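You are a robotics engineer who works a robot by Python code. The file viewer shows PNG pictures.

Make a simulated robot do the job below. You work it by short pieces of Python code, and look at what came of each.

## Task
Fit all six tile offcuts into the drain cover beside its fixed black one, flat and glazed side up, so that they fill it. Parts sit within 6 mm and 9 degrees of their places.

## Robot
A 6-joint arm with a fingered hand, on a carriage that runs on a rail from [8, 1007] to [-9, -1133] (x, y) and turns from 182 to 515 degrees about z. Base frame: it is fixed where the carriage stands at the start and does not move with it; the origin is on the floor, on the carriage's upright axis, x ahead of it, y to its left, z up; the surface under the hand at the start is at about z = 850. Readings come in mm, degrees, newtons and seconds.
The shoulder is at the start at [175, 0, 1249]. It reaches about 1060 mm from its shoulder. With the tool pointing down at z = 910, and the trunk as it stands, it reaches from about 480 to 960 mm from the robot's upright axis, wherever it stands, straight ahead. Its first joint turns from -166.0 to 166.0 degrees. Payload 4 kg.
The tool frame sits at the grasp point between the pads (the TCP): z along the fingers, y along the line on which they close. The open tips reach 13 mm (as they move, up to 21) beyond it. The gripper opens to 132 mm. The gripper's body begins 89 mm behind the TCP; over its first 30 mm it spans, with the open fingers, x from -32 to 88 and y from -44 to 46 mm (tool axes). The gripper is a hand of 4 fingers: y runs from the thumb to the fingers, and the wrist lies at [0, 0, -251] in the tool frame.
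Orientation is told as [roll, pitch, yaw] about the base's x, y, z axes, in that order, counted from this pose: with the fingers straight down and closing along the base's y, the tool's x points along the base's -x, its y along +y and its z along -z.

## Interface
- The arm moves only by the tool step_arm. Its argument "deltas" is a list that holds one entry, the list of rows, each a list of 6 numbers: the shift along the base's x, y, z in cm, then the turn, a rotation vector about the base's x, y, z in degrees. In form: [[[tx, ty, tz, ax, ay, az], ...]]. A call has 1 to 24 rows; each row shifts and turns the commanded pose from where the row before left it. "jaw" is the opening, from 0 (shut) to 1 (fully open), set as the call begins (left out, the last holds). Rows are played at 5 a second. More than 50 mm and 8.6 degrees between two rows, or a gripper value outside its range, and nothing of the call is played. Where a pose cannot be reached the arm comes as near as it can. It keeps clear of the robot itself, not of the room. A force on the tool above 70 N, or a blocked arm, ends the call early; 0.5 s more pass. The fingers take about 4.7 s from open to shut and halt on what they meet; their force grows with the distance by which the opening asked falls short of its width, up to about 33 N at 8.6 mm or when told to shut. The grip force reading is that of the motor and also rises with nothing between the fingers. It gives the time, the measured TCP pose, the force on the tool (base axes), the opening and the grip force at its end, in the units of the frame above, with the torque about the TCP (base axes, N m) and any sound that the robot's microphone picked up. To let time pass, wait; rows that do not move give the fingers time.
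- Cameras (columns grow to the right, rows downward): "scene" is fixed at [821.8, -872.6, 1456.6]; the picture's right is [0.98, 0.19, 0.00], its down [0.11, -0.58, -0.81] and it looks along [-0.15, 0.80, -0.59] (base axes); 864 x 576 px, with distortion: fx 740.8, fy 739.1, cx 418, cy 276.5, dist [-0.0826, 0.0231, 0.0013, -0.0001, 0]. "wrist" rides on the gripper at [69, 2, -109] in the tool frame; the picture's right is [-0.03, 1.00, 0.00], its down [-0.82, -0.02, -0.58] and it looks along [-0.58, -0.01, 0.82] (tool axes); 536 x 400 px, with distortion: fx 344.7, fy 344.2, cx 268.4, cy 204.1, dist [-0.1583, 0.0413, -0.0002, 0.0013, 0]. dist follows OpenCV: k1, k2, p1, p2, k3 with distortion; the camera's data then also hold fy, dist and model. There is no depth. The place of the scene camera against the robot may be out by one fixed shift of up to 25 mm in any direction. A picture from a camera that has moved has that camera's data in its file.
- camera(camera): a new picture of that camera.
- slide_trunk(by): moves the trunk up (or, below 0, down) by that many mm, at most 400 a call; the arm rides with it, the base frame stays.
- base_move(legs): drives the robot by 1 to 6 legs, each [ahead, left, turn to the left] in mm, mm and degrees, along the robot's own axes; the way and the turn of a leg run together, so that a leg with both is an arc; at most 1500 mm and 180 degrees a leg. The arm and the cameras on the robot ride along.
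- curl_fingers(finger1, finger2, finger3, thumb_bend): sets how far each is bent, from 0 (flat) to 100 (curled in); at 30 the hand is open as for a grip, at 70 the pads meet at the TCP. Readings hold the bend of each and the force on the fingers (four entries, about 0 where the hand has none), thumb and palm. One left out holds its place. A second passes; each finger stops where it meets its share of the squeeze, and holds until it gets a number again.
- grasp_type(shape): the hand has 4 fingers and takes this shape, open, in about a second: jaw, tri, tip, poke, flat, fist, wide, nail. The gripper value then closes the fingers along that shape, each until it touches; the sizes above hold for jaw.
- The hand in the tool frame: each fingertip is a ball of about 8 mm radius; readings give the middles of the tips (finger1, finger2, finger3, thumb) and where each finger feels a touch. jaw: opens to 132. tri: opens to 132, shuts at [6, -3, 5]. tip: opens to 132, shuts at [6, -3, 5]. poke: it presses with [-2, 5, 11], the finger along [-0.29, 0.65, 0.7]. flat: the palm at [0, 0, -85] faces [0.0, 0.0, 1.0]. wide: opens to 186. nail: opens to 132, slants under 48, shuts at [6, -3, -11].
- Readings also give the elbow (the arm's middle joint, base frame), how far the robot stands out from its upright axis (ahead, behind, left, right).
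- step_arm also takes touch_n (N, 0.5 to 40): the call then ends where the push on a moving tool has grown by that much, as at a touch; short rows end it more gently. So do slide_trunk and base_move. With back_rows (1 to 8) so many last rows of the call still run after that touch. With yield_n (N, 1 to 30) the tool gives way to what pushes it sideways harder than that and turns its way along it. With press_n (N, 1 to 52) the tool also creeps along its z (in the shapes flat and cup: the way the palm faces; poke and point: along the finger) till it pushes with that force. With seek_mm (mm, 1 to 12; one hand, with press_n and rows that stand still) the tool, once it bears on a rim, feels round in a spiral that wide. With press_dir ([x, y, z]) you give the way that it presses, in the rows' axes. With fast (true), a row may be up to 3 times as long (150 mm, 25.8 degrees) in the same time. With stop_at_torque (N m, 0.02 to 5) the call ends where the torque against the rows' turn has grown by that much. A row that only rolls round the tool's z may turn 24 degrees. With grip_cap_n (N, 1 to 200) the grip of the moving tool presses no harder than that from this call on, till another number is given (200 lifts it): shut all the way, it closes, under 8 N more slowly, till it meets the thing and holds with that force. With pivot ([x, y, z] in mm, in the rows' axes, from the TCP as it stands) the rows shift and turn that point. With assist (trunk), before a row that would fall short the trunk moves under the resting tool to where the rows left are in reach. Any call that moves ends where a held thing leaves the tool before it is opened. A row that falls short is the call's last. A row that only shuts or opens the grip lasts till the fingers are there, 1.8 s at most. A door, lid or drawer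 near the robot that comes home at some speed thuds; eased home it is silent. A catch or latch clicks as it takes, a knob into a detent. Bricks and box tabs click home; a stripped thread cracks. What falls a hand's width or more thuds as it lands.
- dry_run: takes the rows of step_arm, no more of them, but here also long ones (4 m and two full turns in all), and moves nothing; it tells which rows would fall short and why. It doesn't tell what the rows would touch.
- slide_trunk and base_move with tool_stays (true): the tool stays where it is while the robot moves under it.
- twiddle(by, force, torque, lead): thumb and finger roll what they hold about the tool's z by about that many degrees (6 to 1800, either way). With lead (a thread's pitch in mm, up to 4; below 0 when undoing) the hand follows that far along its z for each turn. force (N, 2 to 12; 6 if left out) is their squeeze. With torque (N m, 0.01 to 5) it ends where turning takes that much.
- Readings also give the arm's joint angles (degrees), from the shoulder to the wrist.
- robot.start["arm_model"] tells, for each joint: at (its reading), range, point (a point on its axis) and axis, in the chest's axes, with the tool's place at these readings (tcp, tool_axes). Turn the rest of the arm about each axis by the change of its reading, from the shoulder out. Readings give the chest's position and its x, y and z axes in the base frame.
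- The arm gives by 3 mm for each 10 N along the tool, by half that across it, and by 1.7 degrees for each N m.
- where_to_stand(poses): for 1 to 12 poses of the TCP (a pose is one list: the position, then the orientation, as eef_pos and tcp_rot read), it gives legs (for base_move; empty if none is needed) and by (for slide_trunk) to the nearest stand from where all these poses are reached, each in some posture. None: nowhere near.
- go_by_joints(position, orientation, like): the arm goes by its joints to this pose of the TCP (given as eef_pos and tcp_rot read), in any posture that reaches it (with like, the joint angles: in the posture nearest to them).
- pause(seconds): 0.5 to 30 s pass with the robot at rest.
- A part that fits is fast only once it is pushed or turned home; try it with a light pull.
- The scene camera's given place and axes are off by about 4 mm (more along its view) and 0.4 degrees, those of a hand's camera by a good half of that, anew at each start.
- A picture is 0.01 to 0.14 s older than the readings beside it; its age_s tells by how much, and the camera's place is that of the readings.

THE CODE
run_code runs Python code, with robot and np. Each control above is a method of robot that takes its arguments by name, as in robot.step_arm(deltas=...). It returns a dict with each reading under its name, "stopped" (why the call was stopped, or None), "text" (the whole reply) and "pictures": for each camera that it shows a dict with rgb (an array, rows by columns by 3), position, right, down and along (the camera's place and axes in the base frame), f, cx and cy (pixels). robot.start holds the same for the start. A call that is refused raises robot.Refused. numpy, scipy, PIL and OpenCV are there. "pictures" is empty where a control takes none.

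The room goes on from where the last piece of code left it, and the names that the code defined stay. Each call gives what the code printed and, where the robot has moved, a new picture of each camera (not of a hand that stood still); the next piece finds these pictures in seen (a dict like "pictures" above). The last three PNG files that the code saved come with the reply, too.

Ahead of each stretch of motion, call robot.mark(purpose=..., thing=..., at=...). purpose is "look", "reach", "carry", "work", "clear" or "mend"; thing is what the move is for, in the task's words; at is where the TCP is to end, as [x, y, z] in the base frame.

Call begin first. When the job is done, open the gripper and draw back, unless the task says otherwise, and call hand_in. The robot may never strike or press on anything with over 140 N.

Request:
begin()

```text
The code runs in /workdir/runs/start0.
clock: 0.0
eef_pos: [507.1, -414.1, 1084.2]
tcp_rot: [0.0, 0.1, 0.0]
wrist_force: [0.1, 0.3, 0.1]
moment: [-0.01, -0.02, 0.02]
width: 132.1
finger_force: 0.0
shape: jaw
bend: [30.0, 30.0, 30.0, 30.0]
finger forces: [0.0, 0.0, 0.0, 0.0, 0.0, 0.1]
fingertips: [[17.8, 74.1, 4.6], [-18.4, 73.8, 5.3], [-17.2, -73.8, 5.3], [18.4, -74.8, 5.5]]
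joint angles: [51.2, 31.1, 0.0, 107.8, 0.0, 41.1, -141.2]
elbow: [333.4, -196.7, 1591.3]
trunk travel left (down, up): [-564.0, 64.0]
robot x, y, heading: [1.6, 0.4, -0.2]
stands out: [570.0, 300.0, 1238.0, 1364.0]
chest position: [174.4, 0.4, 1249.4]
chest axes: [[1.0, 0.0, 0.0], [0.0, 1.0, 0.0], [0.0, 0.0, 1.0]]
at 0 s; pictures: scene, wrist
```

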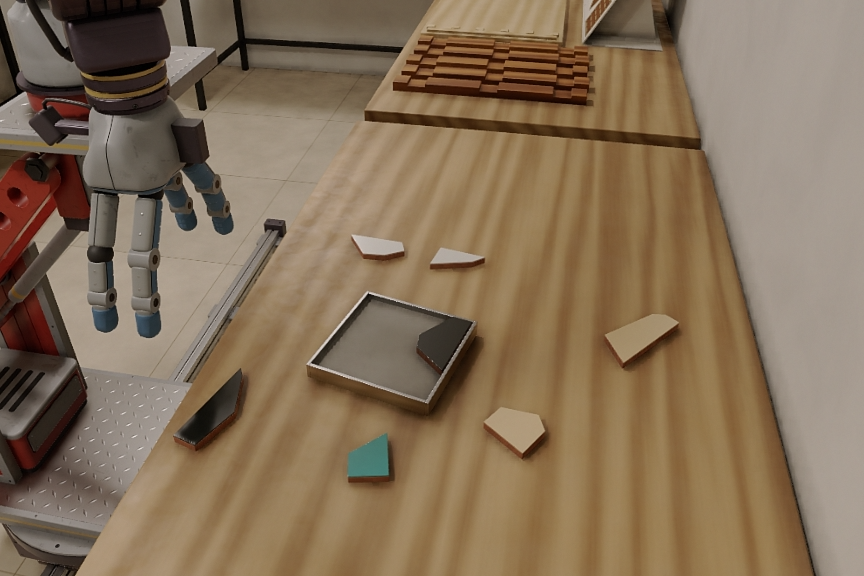

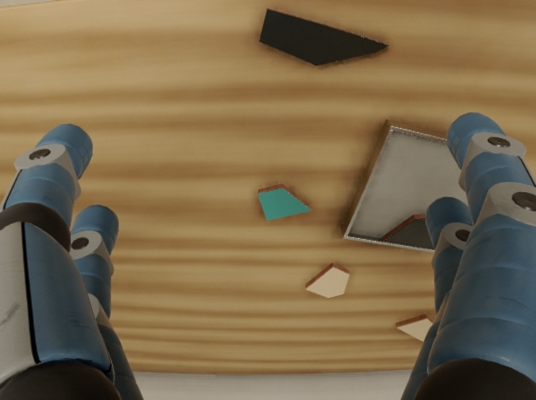

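```python
import cv2, json
from PIL import Image
S=robot.start
print(S.keys())
for k,v in S['pictures'].items():
    print(k,{a:(b if a!='rgb' else b.shape) for a,b in v.items()})
print(S['arm_model'])
print(S['text'])
sc=S['pictures']['scene']['rgb']; wr=S['pictures']['wrist']['rgb']
Image.fromarray(cv2.resize(sc[200:510,150:700],None,fx=3,fy=3,interpolation=cv2.INTER_CUBIC)).save('sc.png')
Image.fromarray(cv2.resize(wr,None,fx=3,fy=3,interpolation=cv2.INTER_CUBIC)).save('wr.png')
```

```text
dict_keys(['stopped', 'text', 'clock', 'eef_pos', 'tcp_rot', 'wrist_force', 'moment', 'width', 'finger_force', 'shape', 'bend', 'finger forces', 'fingertips', 'joint angles', 'elbow', 'trunk travel left (down, up)', 'robot x, y, heading', 'stands out', 'chest position', 'chest axes', 'pictures', 'arm_model'])
scene {'position': array([ 821.8, -872.6, 1456.6]), 'right': array([0.9827, 0.1851, 0.    ]), 'down': array([ 0.1087, -0.5771, -0.8094]), 'along': array([-0.1498,  0.7954, -0.5872]), 'f': 740.8, 'cx': 418.0, 'cy': 276.5, 'fy': 739.1, 'dist': array([-0.0826,  0.0231,  0.0013, -0.0001,  0.    ]), 'model': 'radial', 'age_s': 0.088, 'rgb': (576, 864, 3)}
wrist {'position': array([ 439.4, -412.1, 1193. ]), 'right': array([2.520e-02, 9.997e-01, 1.000e-04]), 'down': array([ 0.8154, -0.0207,  0.5785]), 'along': array([ 0.5783, -0.0144, -0.8156]), 'f': 344.7, 'cx': 268.4, 'cy': 204.1, 'fy': 344.2, 'dist': array([-0.1583,  0.0413, -0.0002,  0.0013,  0.    ]), 'model': 'radial', 'age_s': 0.032, 'rgb': (400, 536, 3)}
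{'at': [51.19, 31.12, 0.0, 107.78, 0.0, 41.1, -141.2], 'range': [[-164.0, 164.0], [-84.0, 118.0], [0.0, 0.0], [2.0, 147.0], [-164.0, 164.0], [-115.0, 115.0], [-172.0, 172.0]], 'point': [[0.0, 0.0, -162.5], [0.0, 0.0, 0.0], [41.2, -51.2, 108.9], [158.8, -197.5, 342.3], [227.3, -282.7, 277.9], [332.6, -413.6, 85.3], [332.6, -413.6, 15.3]], 'axis': [[0.0, 0.0, -1.0], [0.7793, 0.6267, 0.0], [0.0, 0.0, 0.0], [0.7793, 0.6267, 0.0], [0.412, -0.5123, -0.7536], [0.7793, 0.6267, 0.0], [0.0, -0.0001, -1.0]], 'slides': [False, False, False, False, False, False, False], 'tcp': [332.6, -413.6, -166.1], 'tool_axes': [[-1.0, -0.0001, 0.0], [-0.0001, 1.0, -0.0001], [0.0, -0.0001, -1.0]]}
clock: 0.0
eef_pos: [507.1, -414.1, 1084.2]
tcp_rot: [0.0, 0.1, 0.0]
wrist_force: [0.1, 0.3, 0.1]
moment: [-0.01, -0.02, 0.02]
width: 132.1
finger_force: 0.0
shape: jaw
bend: [30.0, 30.0, 30.0, 30.0]
finger forces: [0.0, 0.0, 0.0, 0.0, 0.0, 0.1]
fingertips: [[17.8, 74.1, 4.6], [-18.4, 73.8, 5.3], [-17.2, -73.8, 5.3], [18.4, -74.8, 5.5]]
joint angles: [51.2, 31.1, 0.0, 107.8, 0.0, 41.1, -141.2]
elbow: [333.4, -196.7, 1591.3]
trunk travel left (down, up): [-564.0, 64.0]
robot x, y, heading: [1.6, 0.4, -0.2]
stands out: [570.0, 300.0, 1238.0, 1364.0]
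chest position: [174.4, 0.4, 1249.4]
chest axes: [[1.0, 0.0, 0.0], [0.0, 1.0, 0.0], [0.0, 0.0, 1.0]]
at 0 s; pictures: sc.png, wr.png
```

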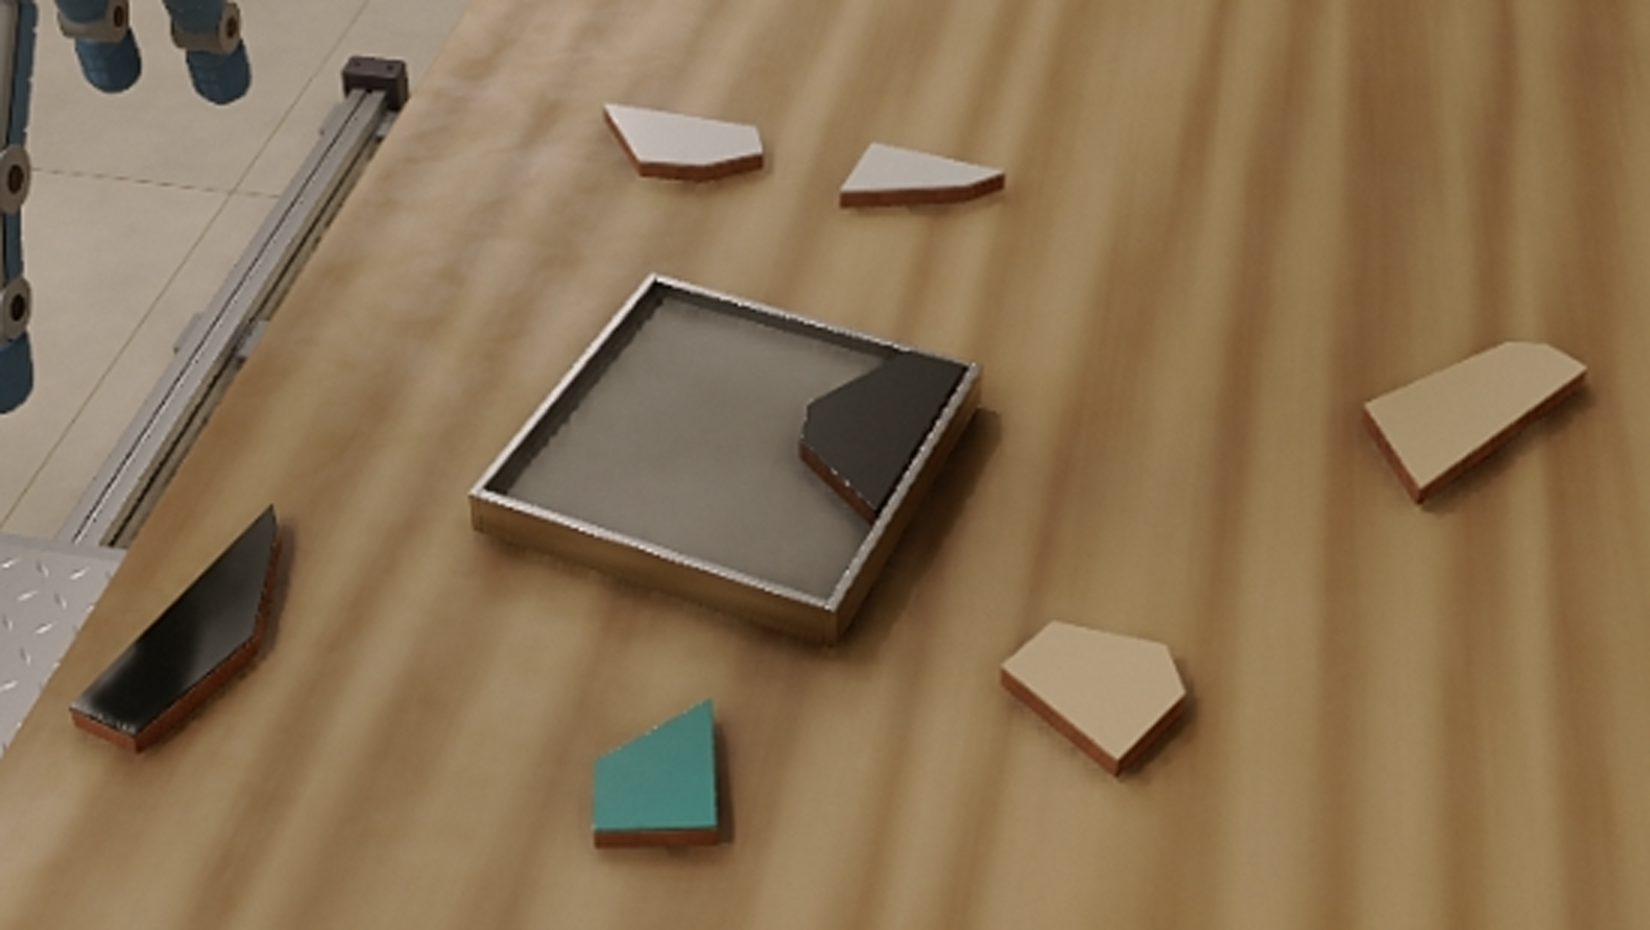

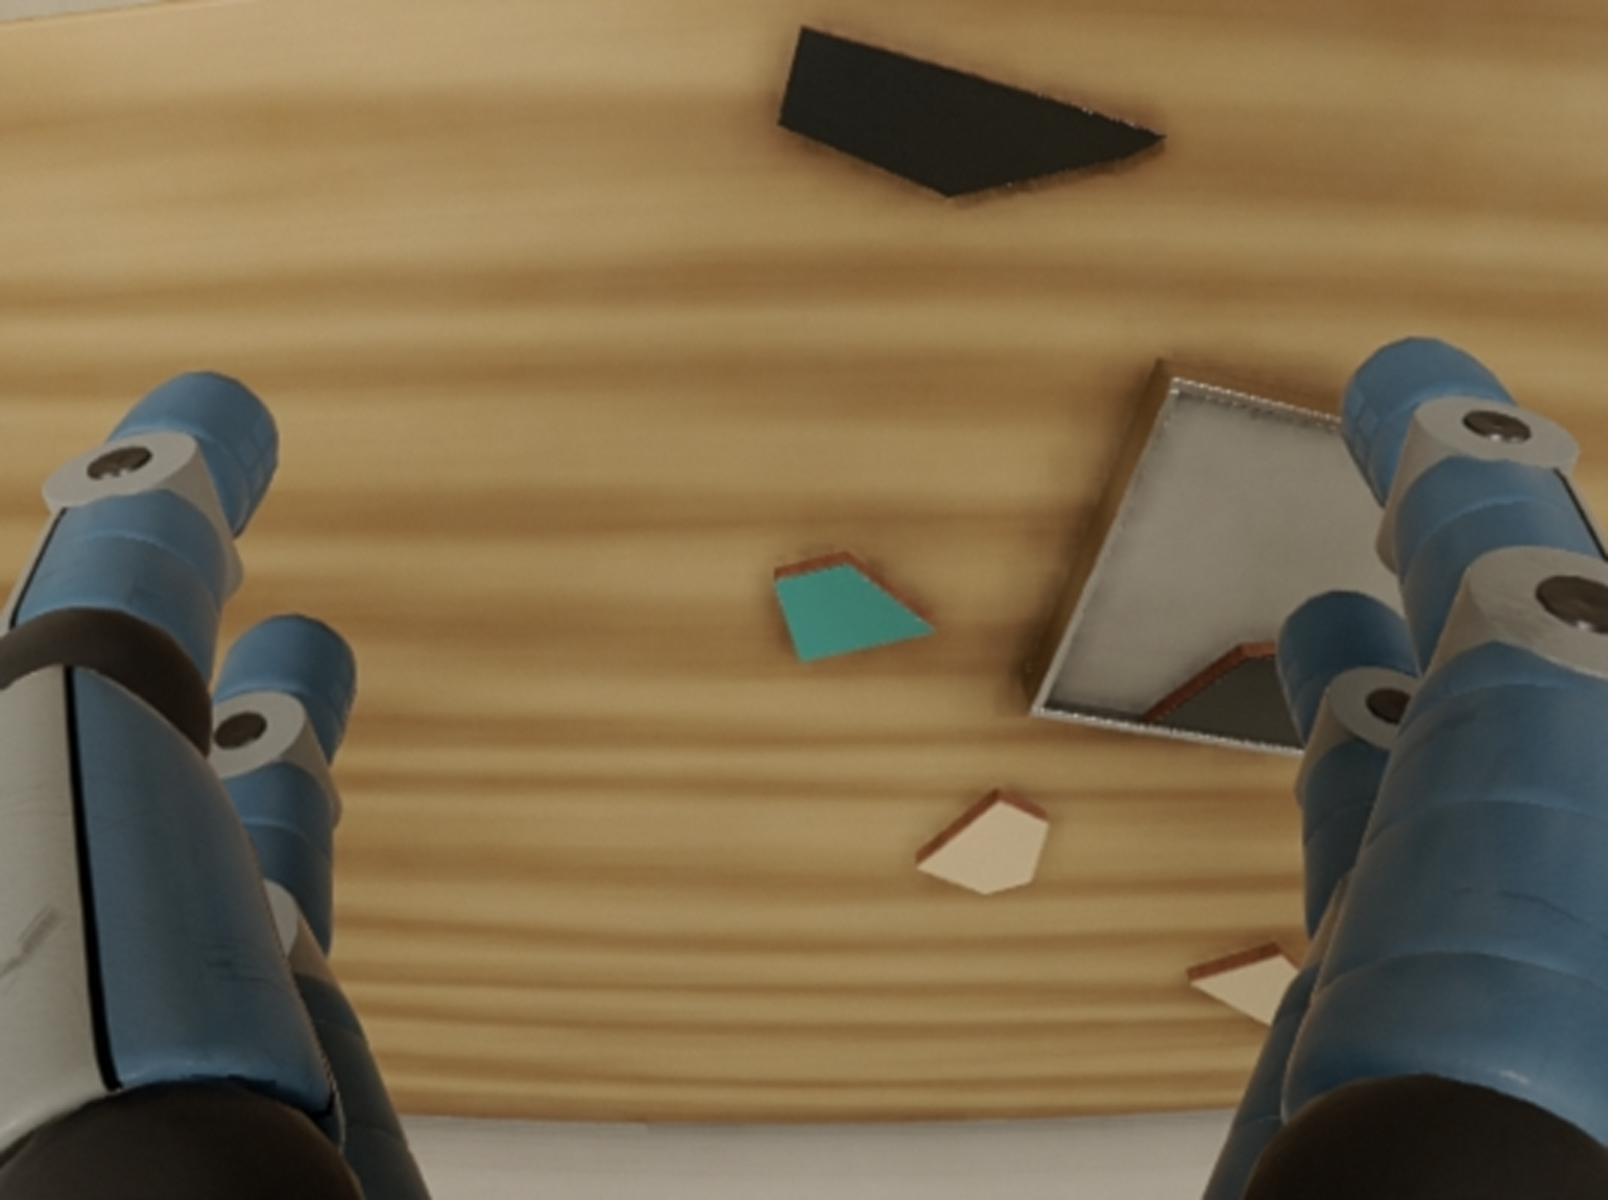

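```python
def getpic(name,n=6):
    ps=[robot.camera(camera=name)['pictures'][name] for _ in range(n)]
    p=dict(ps[-1]); p['rgb']=np.mean([q['rgb'].astype(np.float32) for q in ps],0)
    p['sd']=float(np.std([q['rgb'].astype(np.float32) for q in ps],0).mean())
    return p
SC0=getpic('scene',8); WR0=getpic('wrist',8)
print(SC0['sd'],WR0['sd'],WR0['position'],WR0['right'],WR0['along'])
def Kof(p): return np.array([[p['f'],0,p['cx']],[0,p['fy'],p['cy']],[0,0,1.]])
def Rof(p):
    R=np.array([p['right'],p['down'],p['along']],float).T
    u,s,vt=np.linalg.svd(R); return u@vt
def rays(p,uv):
    uv=np.asarray(uv,float).reshape(-1,1,2)
    n=cv2.undistortPointsIter(uv,Kof(p),np.asarray(p['dist'],float),None,None,(cv2.TERM_CRITERIA_COUNT|cv2.TERM_CRITERIA_EPS,50,1e-9)).reshape(-1,2)
    return np.c_[n,np.ones(len(n))]@Rof(p).T
def onz(p,uv,z):
    d=rays(p,uv); o=np.asarray(p['position'],float)
    return o+d*((z-o[2])/d[:,2])[:,None]
def proj(p,P):
    P=np.asarray(P,float).reshape(-1,3)
    c=(P-np.asarray(p['position'],float))@Rof(p)
    x=c[:,0]/c[:,2]; y=c[:,1]/c[:,2]; k1,k2,p1,p2,k3=p['dist']; r2=x*x+y*y
    f=1+k1*r2+k2*r2*r2+k3*r2**3
    xd=x*f+2*p1*x*y+p2*(r2+2*x*x); yd=y*f+p1*(r2+2*y*y)+2*p2*x*y
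    return np.c_[p['f']*xd+p['cx'],p['fy']*yd+p['cy']]
def zoom(p,u0,v0,w,h,s,grid=10,gamma=1.0):
    M=np.array([[1/s,0,u0],[0,1/s,v0]],float)
    im=cv2.warpAffine(np.asarray(p['rgb'],np.float32),M,(int(w*s),int(h*s)),flags=cv2.INTER_CUBIC|cv2.WARP_INVERSE_MAP)
    im=(255*(np.clip(im,0,255)/255)**gamma).astype(np.uint8).copy()
    if grid:
        for u in range(int(np.ceil(u0/grid))*grid,int(u0+w),grid):
            x=int((u-u0)*s); cv2.line(im,(x,0),(x,10),(255,255,0),1); cv2.putText(im,str(u),(x+2,22),0,0.4,(255,255,0),1)
        for v in range(int(np.ceil(v0/grid))*grid,int(v0+h),grid):
            y=int((v-v0)*s); cv2.line(im,(0,y),(10,y),(255,255,0),1); cv2.putText(im,str(v),(12,y+4),0,0.4,(255,255,0),1)
    return im
def ortho(p,z,x0,x1,y0,y1,s):
    xs=np.arange(x0,x1,1/s); ys=np.arange(y1,y0,-1/s)
    X,Y=np.meshgrid(xs,ys); uv=proj(p,np.c_[X.ravel(),Y.ravel(),np.full(X.size,z)]).astype(np.float32)
    im=cv2.remap(np.asarray(p['rgb'],np.float32),uv[:,0].reshape(X.shape),uv[:,1].reshape(X.shape),cv2.INTER_CUBIC)
    return np.clip(im,0,255).astype(np.uint8).copy()
def save(im,n): Image.fromarray(im).save(n)
save(ortho(SC0,860,400,1100,-480,80,2),'o.png')
save(zoom(SC0,295,280,195,145,8),'z.png')
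```

```text
0.6894895434379578 2.8182902336120605 [ 439.4 -412.1 1193. ] [2.520e-02 9.997e-01 1.000e-04] [ 0.5783 -0.0144 -0.8156]
at 0 s; pictures: o.png, z.png
```

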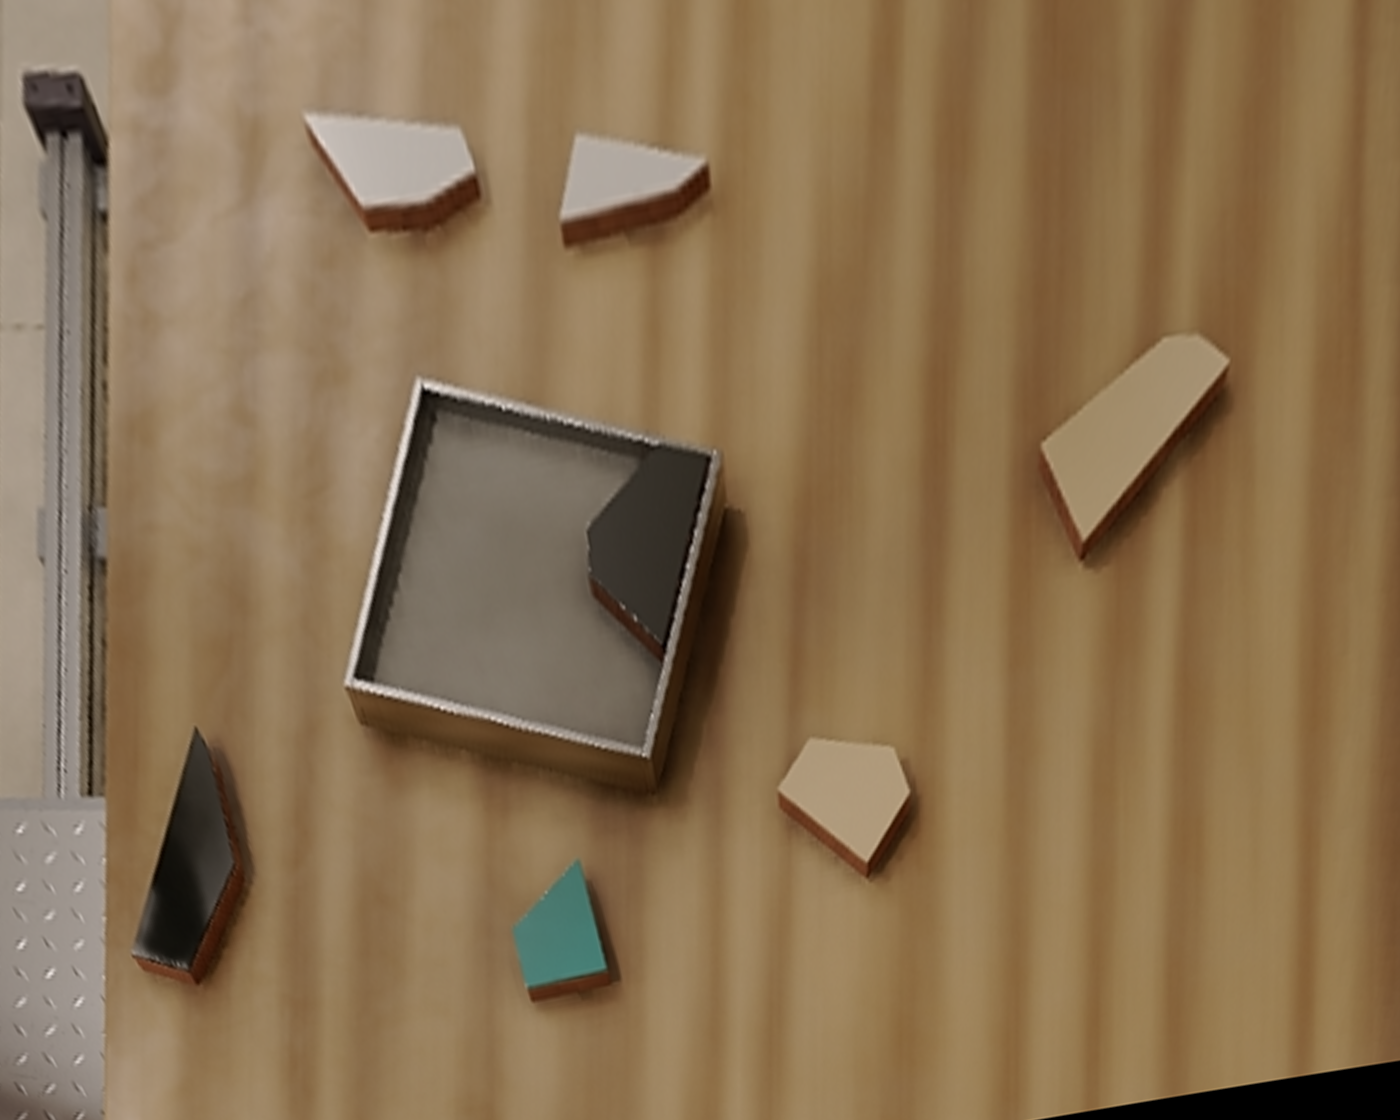

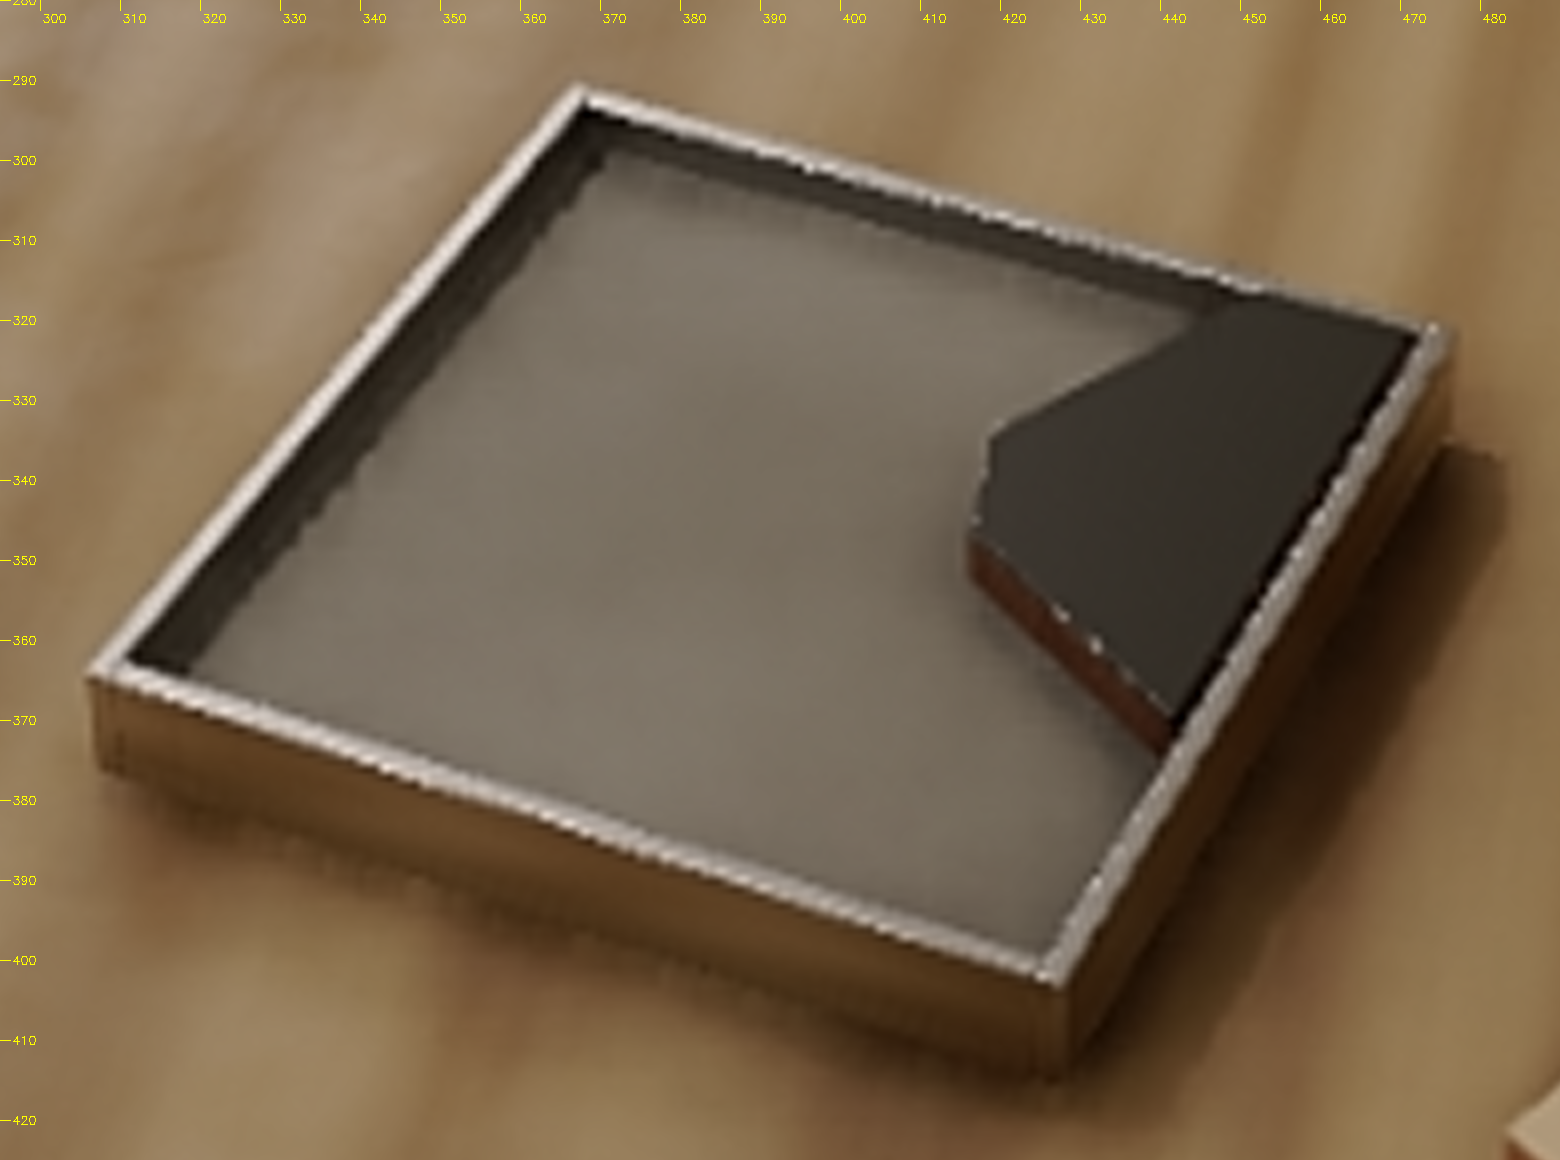

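```python
boxes={'W1':(340,220),'W2':(420,225),'B1':(598,300),'B2':(475,395),'T':(330,420),'K':(165,362)}
ims=[zoom(SC0,u,v,90,90,8) for k,(u,v) in boxes.items()]
save(np.hstack(ims[:2]),'a.png');save(np.hstack(ims[2:4]),'b.png');save(np.hstack(ims[4:]),'c.png')
```

```text
at 0 s; pictures: a.png, b.png, c.png
```

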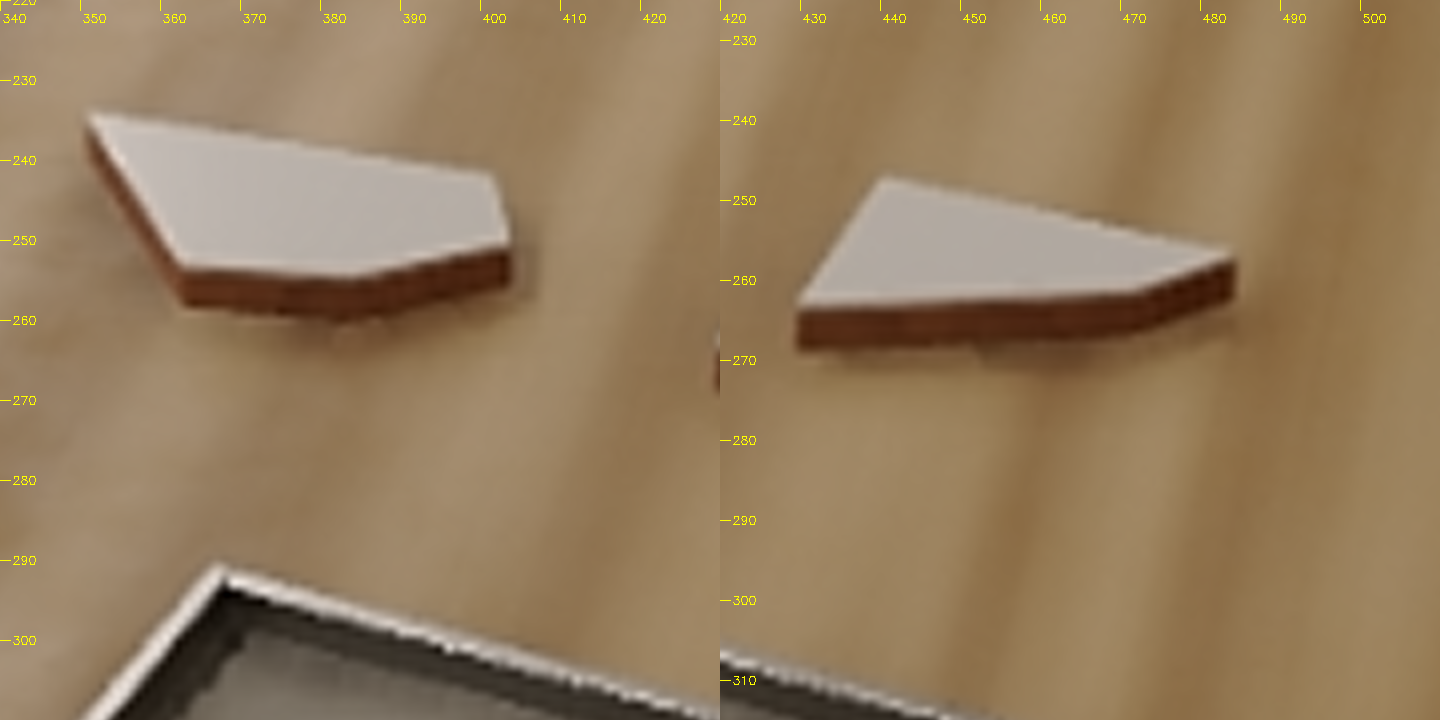

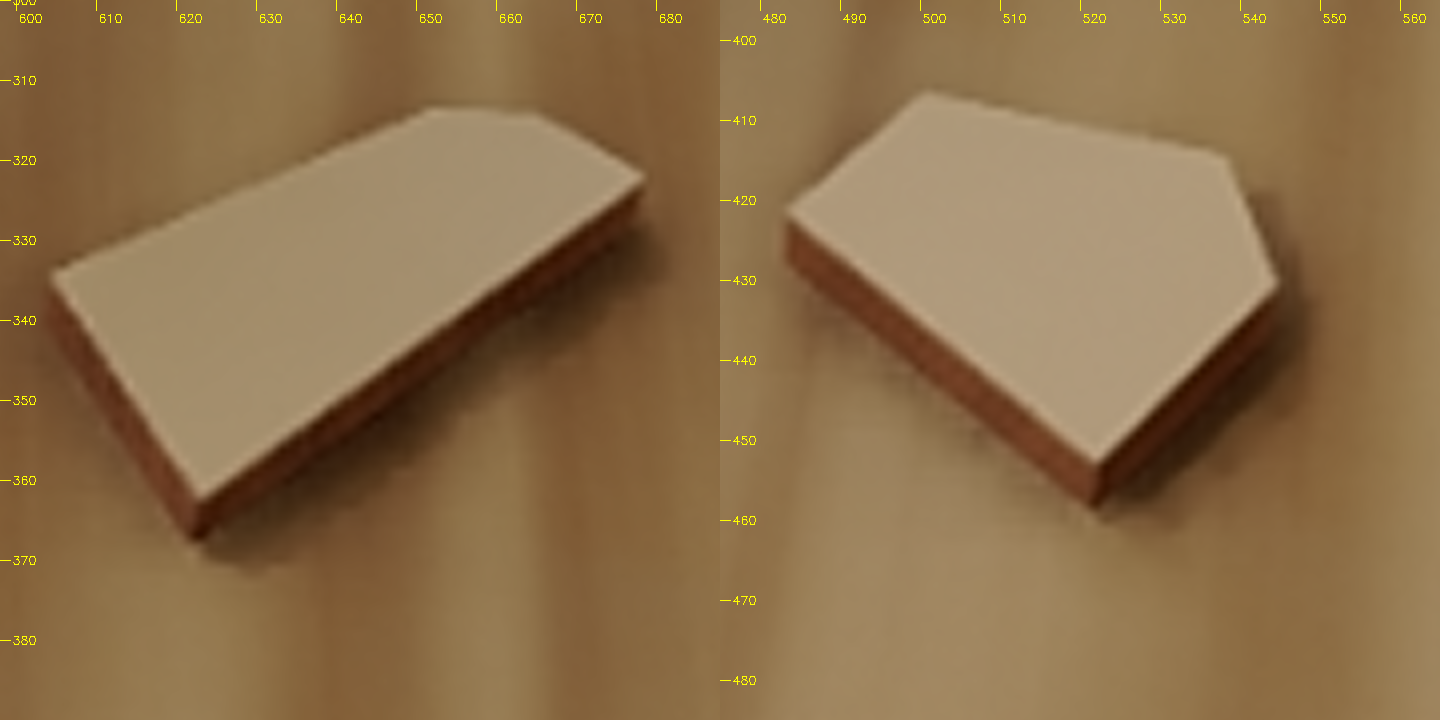

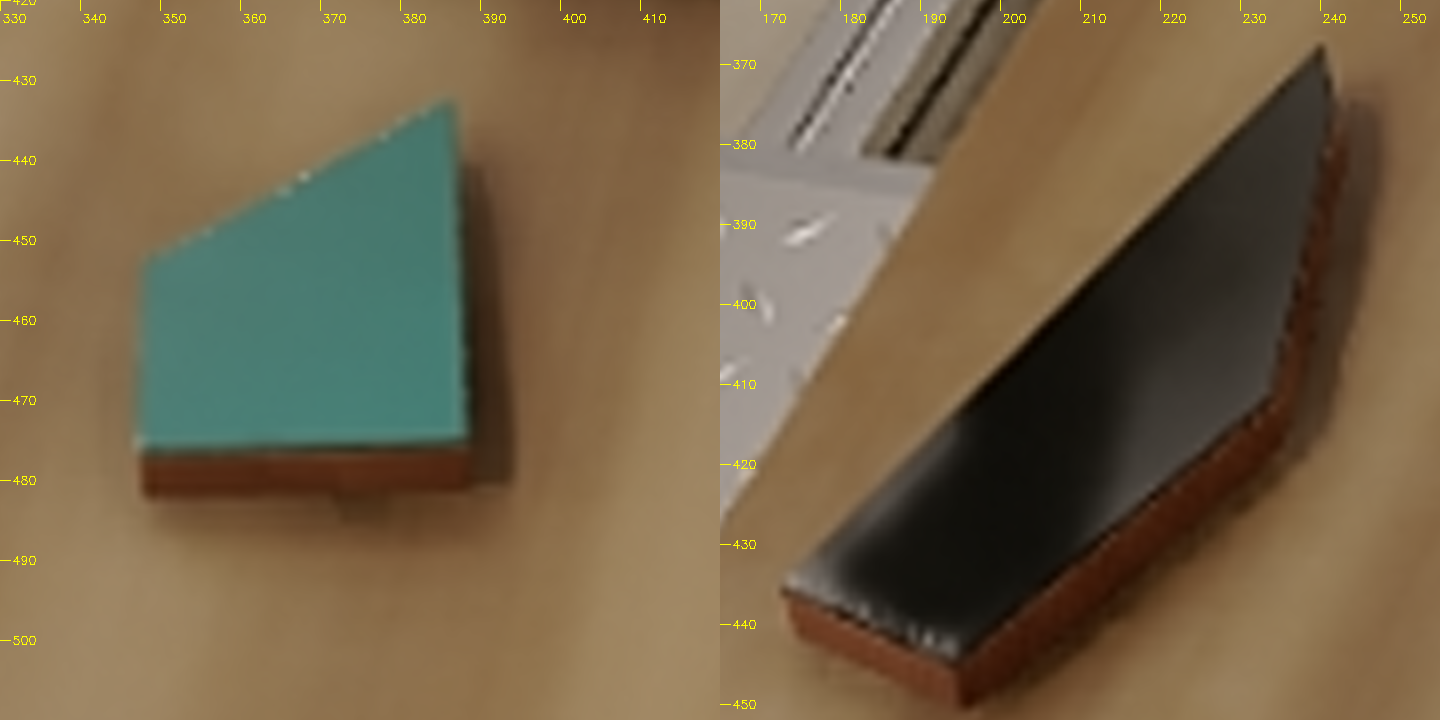

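```python
def zc(box,pts,off=0,s=8): return np.array([[box[0]+(x-off)/s,box[1]+y/s] for x,y in pts])
scuv={
'W1':zc(boxes['W1'],[(85,110),(181,265),(352,275),(512,243),(494,175)]),
'W2':zc(boxes['W2'],[(882,175),(796,305),(1132,290),(1238,254)],720),
'B1':zc(boxes['B1'],[(50,273),(199,499),(646,177),(541,114),(433,106)]),
'B2':zc(boxes['B2'],[(925,90),(785,211),(1097,463),(1279,283),(1227,155)],720),
'T':zc(boxes['T'],[(454,96),(143,260),(137,446),(469,437)]),
'K':zc(boxes['K'],[(1323,42),(781,586),(957,657),(1270,392)],720),
}
cb=(295,280)
scuv['F']=zc(cb,[(1240,290),(990,436),(972,530),(1172,715),(1418,334)])
scuv['RO']=zc(cb,[(577,83),(84,674),(1064,988),(1456,326)])
scuv['RI']=zc(cb,[(585,104),(122,660),(1040,962),(1422,337)])
def area(P): return 0.5*np.sum(P[:,0]*np.roll(P[:,1],-1)-P[:,1]*np.roll(P[:,0],-1))
def desc(P):
    e=np.roll(P,-1,0)-P; L=np.linalg.norm(e,axis=1); a=np.degrees(np.arctan2(e[:,1],e[:,0]))
    ang=180-((a-np.roll(a,1))%360)
    return L.round(1),ang.round(1),round(area(P))
for k,uv in scuv.items():
    P=onz(SC0,uv,860 if k not in('F','RO','RI') else 870)[:,:2]
    print(k,P.mean(0).round(1),*desc(P))
save(np.hstack([zoom(WR0,250,0,150,80,8)]),'a.png')
save(np.hstack([zoom(WR0,245,170,80,80,8),zoom(WR0,290,240,80,80,8)]),'b.png')
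save(np.hstack([zoom(WR0,330,110,130,150,7),zoom(WR0,380,230,70,150,7)]),'c.png')
```

```text
W1 [602.3  -1.6] [55.8 31.  30.3 22.7 79.8] [ 51.6 118.2 154.2 100.6 115.4] 2626
W2 [714.6  -7.6] [44.4 59.6 22.6 67.7] [ 89.3  64.2 154.5  52. ] 1792
B1 [ 971.6 -121.5] [ 53.2 116.5  20.5  17.3  82.2] [107.3  62.8  91.8 135.3 142.8] 4147
B2 [ 825.7 -312.5] [30.8 58.  41.6 23.7 42.2] [115.8  96.8  82.2 128.3 116.8] 2518
T [ 677.8 -387.4] [48.5 30.3 41.7 57.2] [ 58.  123.   90.7  88.4] 1807
K [ 493.5 -358.6] [119.1  29.3  58.   70.9] [ 31.3  88.   99.4 141.3] 3029
F [ 721.6 -196.2] [52.8 21.8 49.5 95.3 29.4] [116.3 139.1 137.3  60.8  86.6] 3440
RO [ 669.2 -214.9] [156.4 154.9 155.7 153.9] [89.9 89.8 89.8 90.4] 24090
RI [ 668.7 -215.1] [146.9 146.4 147.8 146.2] [90.  90.4 89.6 90.1] 21562
at 0 s; pictures: a.png, b.png, c.png
```

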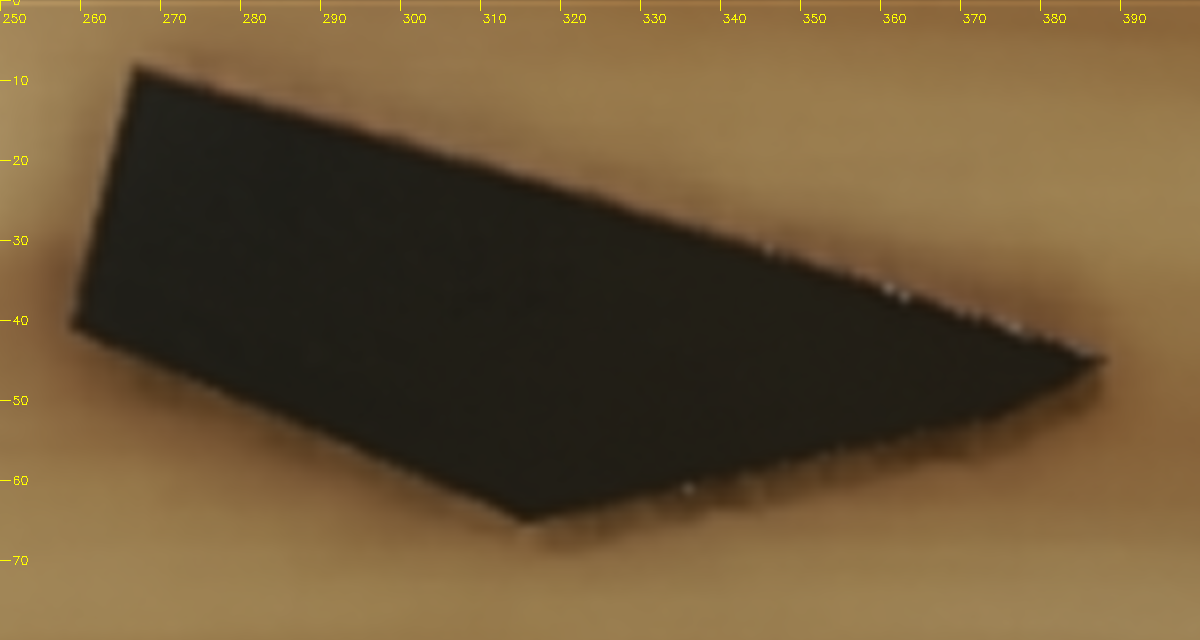

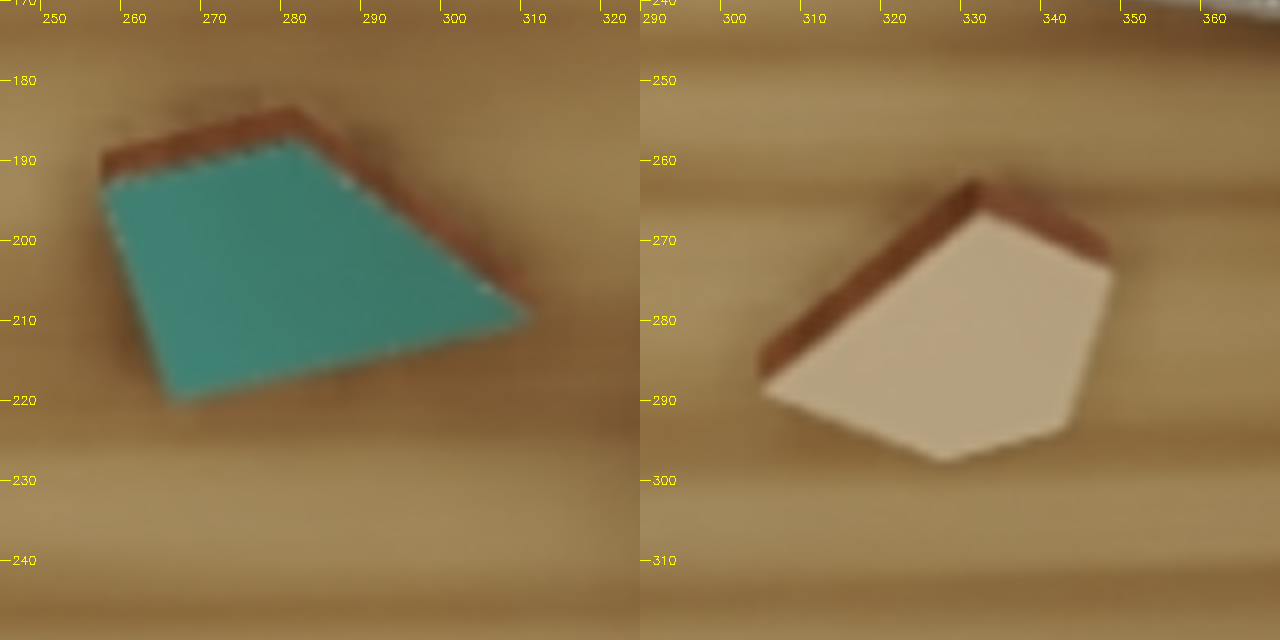

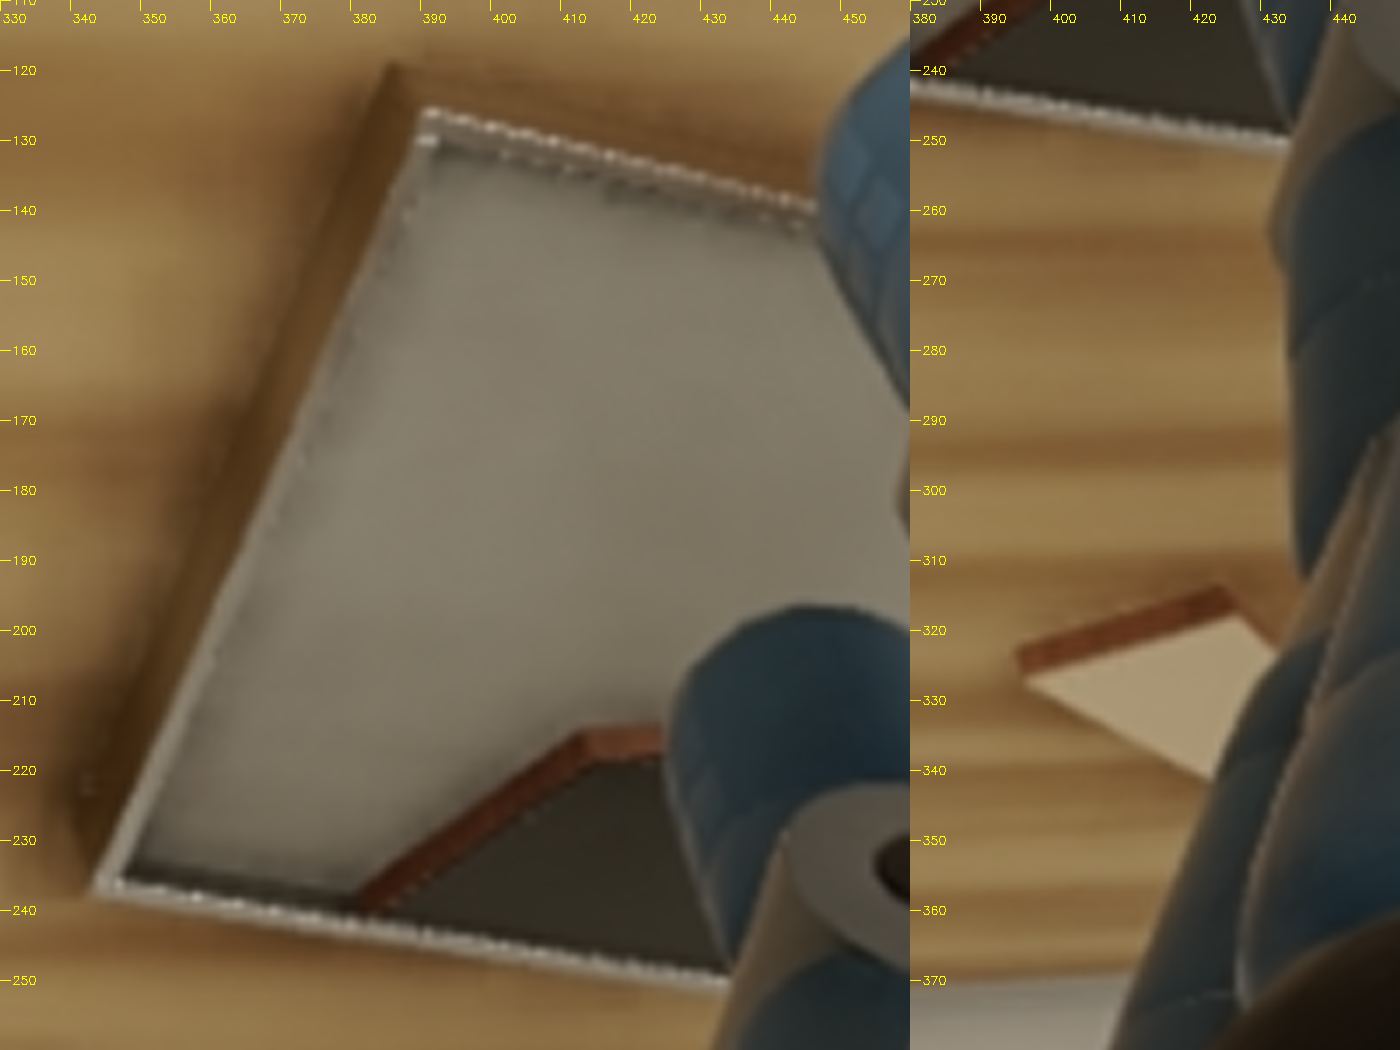

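```python
from scipy.optimize import least_squares
from scipy.spatial.transform import Rotation as Rot
scuv['K']=zc(boxes['K'],[(1323,42),(781,586),(957,657),(1270,392),(1335,100)],720)
wruv={'K':dict(enumerate(zc((250,0),[(1110,360),(135,64),(72,328),(527,524),(995,418)]))),
'T':dict(enumerate(zc((245,170),[(536,318),(295,139),(100,186),(172,405)]))),
'B2':dict(enumerate(zc((290,240),[(1113,270),(983,210),(760,392),(945,463),(1068,427)],640))),
'RO':dict(zip([1,2],zc((330,110),[(424,106),(90,893)],0,7))),
'F':dict(zip([2],zc((330,110),[(596,764)],0,7))),
'B1':dict(zip([0,1],zc((380,230),[(1240,613),(1023,682)],910,7)))}
def adj(p,dt,dr):
    q=dict(p); R=Rot.from_rotvec(np.radians(dr)).as_matrix()@Rof(p)
    q['position']=np.asarray(p['position'])+dt; q['right'],q['down'],q['along']=R.T; return q
def res(x):
    s=adj(SC0,x[0:3],x[3:6]); w=adj(WR0,x[6:9],x[9:12]); zt,zr=x[12:14]; r=[]
    for k,d in wruv.items():
        z=zt if k not in('RO','F') else (zr if k=='RO' else zr+2)
        for i,uv in d.items():
            r+=list((proj(w,onz(s,scuv[k][i],z))[0]-uv)/0.5)
    return np.r_[r,x[0:3]/12,x[3:6]/0.3,x[6:9]/1.5,x[9:12]/0.2,(zt-859)/5]
x0=np.r_[np.zeros(12),859,868]
o=least_squares(res,x0); print(o.x.round(2)); print(res(o.x).round(1)); print(np.sqrt(np.diag(np.linalg.inv(o.jac.T@o.jac))).round(2))
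X0=o.x; SCa=adj(SC0,X0[:3],X0[3:6])
PW={k:onz(SCa,uv,X0[12] if k not in('F','RO','RI') else X0[13]+(2 if k=='F' else 0))[:,:2] for k,uv in scuv.items()}
def cent(P):
    c=P[:,0]*np.roll(P[:,1],-1)-P[:,1]*np.roll(P[:,0],-1)
    return ((P+np.roll(P,-1,0))*c[:,None]).sum(0)/(3*c.sum())
for k,P in PW.items(): print(k,cent(P).round(1),*desc(P))
# thickness
for k,i,b in [('B2',2,zc(boxes['B2'],[(1095,511)],720)),('T',2,zc(boxes['T'],[(143,497)])),('B1',1,zc(boxes['B1'],[(195,546)])),('W2',1,zc(boxes['W2'],[(796,351)],720)),('RO',2,zc(cb,[(1062,1084)])),('RO',1,zc(cb,[(96,768)])),('F',2,zc(cb,[(968,578)]))]:
    z=X0[12] if k not in('F','RO') else X0[13]+(2 if k=='F' else 0)
    f=least_squares(lambda h:proj(SCa,np.r_[PW[k][i],z-h[0]])[0]-b[0],[8.]); print(k,f.x,f.fun)
```

```text
[-7.5000e+00 -8.7700e+00 -3.8600e+00 -2.7000e-01 -2.9000e-01  0.0000e+00
  1.2000e-01  1.4000e-01  1.0000e-02  3.0000e-02 -1.0000e-02  3.0000e-02
  8.5958e+02  8.6899e+02]
[-1.   0.2 -1.9  1.3  0.8  0.7  0.3 -1.4  2.9 -1.2 -1.   0.7  1.4  0.3
  0.2 -0.3  0.1 -0.8  0.8  1.1 -0.7  1.   0.5 -0.5 -0.2 -0.7 -0.8  0.3
 -1.3  0.3 -0.3  0.1  0.9 -1.3 -0.9  0.8  0.1 -0.6 -0.6 -0.7 -0.3 -0.9
 -1.   0.   0.1  0.1  0.   0.1 -0.   0.2  0.1]
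[5.21 5.92 4.46 0.15 0.15 0.19 1.49 1.49 1.46 0.17 0.13 0.17 3.97 3.87]
W1 [595.2 -22.7] [54.4 30.5 29.9 22.1 78.4] [ 51.9 117.9 154.4 100.7 115. ] 2528
W2 [706.8 -30.1] [43.5 58.8 22.3 66.7] [ 89.9  63.8 154.8  51.5] 1730
B1 [ 958.1 -151.5] [ 52.4 115.2  20.2  17.2  81.4] [107.1  63.   91.3 135.4 143.1] 4042
B2 [ 819.5 -332. ] [30.4 57.2 41.2 23.4 41.8] [116.1  96.5  82.5 128.2 116.7] 2456
T [ 676.8 -403.1] [48.  29.8 41.2 56.3] [ 58.  123.   90.5  88.5] 1760
K [ 493.  -371.3] [117.3  28.8  57.2  57.2  12.7] [ 45.   87.6  99.8 144.3 163.3] 3037
F [ 722.4 -219.6] [52.  21.3 48.5 93.6 28.9] [116.7 139.1 136.9  61.1  86.1] 3320
RO [ 666.3 -234.1] [153.9 152.7 153.5 151.6] [90.4 89.4 90.2 90. ] 23388
RI [ 666.  -234.3] [144.7 144.3 145.7 144. ] [90.5 89.9 90.  89.6] 20934
B2 [9.31021797] [-0.56833354 -0.07860623]
T [10.04392296] [-0.19576321  0.0169894 ]
B1 [9.16852848] [-0.81730714 -0.18952694]
W2 [9.84403601] [-0.09325476 -0.00151378]
RO [18.80490717] [0.03763546 0.00066686]
RO [18.66649503] [-0.09267502  0.01110911]
F [9.50453017] [0.47678431 0.00184407]
at 0 s; pictures: none, as the robot has not moved
```

```python
def R2(a): a=np.radians(a); return np.array([[np.cos(a),-np.sin(a)],[np.sin(a),np.cos(a)]])
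# edge i runs from vertex i to i+1.  RI edges: 0 left,1 bottom,2 right,3 top
ADJ=[('B1',1,'RI',3),('B1',2,'RI',0),('B1',0,'F',0),('B1',3,'K',4),('B1',4,'W1',4),
('K',0,'RI',0),('K',1,'RI',1),('K',2,'B2',1),('K',3,'W1',0),
('B2',2,'RI',1),('B2',3,'W2',2),('B2',4,'T',2),('B2',0,'W1',1),
('W2',3,'RI',1),('W2',0,'RI',2),('W2',1,'T',3),('T',0,'F',2),('T',1,'W1',2),('W1',3,'F',1)]
names=['B1','K','B2','W2','T','W1']
def edge(P,i): return P[i],P[(i+1)%len(P)]
def nrm(a,b): d=(b-a)/np.linalg.norm(b-a); return np.array([d[1],-d[0]])
def place(P,t): c=cent(P); return (P-c)@R2(t[2]).T+t[:2]
def gaps(Q):
    out=[]
    for a,i,b,j in ADJ:
        p0,p1=edge(Q[a],i); q0,q1=edge(Q[b],j); n=nrm(q0,q1)*(-1 if b=='RI' else 1)
        out.append([(p0-q0)@n,(p1-q0)@n])
    return np.array(out)
def layout(PW,verbose=True):
    Q={k:PW[k] for k in('F','RI')}; T={}
    for a,i,b,j in [('B1',0,'F',0),('T',0,'F',2),('W1',4,'B1',4),('K',3,'W1',0),('W2',1,'T',3),('B2',1,'K',2)]:
        p0,p1=edge(PW[a],i); q0,q1=edge(Q[b],j)
        ang=np.degrees(np.arctan2(*(q0-q1)[::-1])-np.arctan2(*(p1-p0)[::-1])); ang=(ang+180)%360-180
        t=(q0+q1)/2+2.5*nrm(q0,q1)-R2(ang)@((p0+p1)/2-cent(PW[a])); T[a]=np.r_[t,ang]; Q[a]=place(PW[a],T[a])
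    isw=np.array([b=='RI' for _,_,b,_ in ADJ])
    def r(x):
        for n,k in enumerate(names): Q[k]=place(PW[k],x[3*n:3*n+3])
        return (gaps(Q)-np.where(isw,x[-1],x[-2])[:,None]).ravel()
    o=least_squares(r,np.r_[np.concatenate([T[k] for k in names]),2.5,1.5]); rr=r(o.x)
    T={k:o.x[3*n:3*n+3] for n,k in enumerate(names)}
    if verbose: print('gap',o.x[-2:].round(2),'rms',rr.std().round(2)); print({k:v.round(1) for k,v in T.items()})
    return T,dict(Q)
TT,Q=layout(PW)
def drawlay(Q,s=6,c=None,extra=None):
    c=cent(Q['RI']) if c is None else c; im=np.full((200*s,200*s,3),255,np.uint8)
    f=lambda P:np.round(np.c_[(np.atleast_2d(P)[:,0]-c[0]+100)*s,(c[1]+100-np.atleast_2d(P)[:,1])*s]).astype(np.int32)
    for k,P in Q.items():
        cv2.polylines(im,[f(P)],True,(0,0,0),1,cv2.LINE_AA)
        if k!='RI':
            cv2.putText(im,k,tuple(map(int,f(cent(P))[0])),0,0.8,(200,0,0),2); cv2.circle(im,tuple(map(int,f(cent(P))[0])),3,(0,0,200),-1)
            for i in range(len(P)):
                a,b=edge(P,i); cv2.putText(im,str(i),tuple(map(int,f((a+b)/2-3*nrm(a,b))[0])),0,0.5,(0,120,0),1)
    if extra: extra(im,f)
    return im
save(drawlay(Q,5),'a.png')
print(robot.where_to_stand(poses=[[958,-151,872,0,0,45],[493,-371,872,0,0,-15],[595,-22,872,0,0,0]])['text'])
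```

```text
gap [ 3.71 -0.19] rms 0.43
{'B1': array([ 662.7, -178.4,  116.6]), 'K': array([ 604.5, -243.9,    1.9]), 'B2': array([ 641.3, -275.8,  -72. ]), 'W2': array([ 698.5, -301. ,  177.6]), 'T': array([ 689.8, -265.9,  -90.9]), 'W1': array([ 653.1, -220.6,  -18. ])}
legs: []
by: -200.0
at 0 s; pictures: scene, wrist, a.png
```

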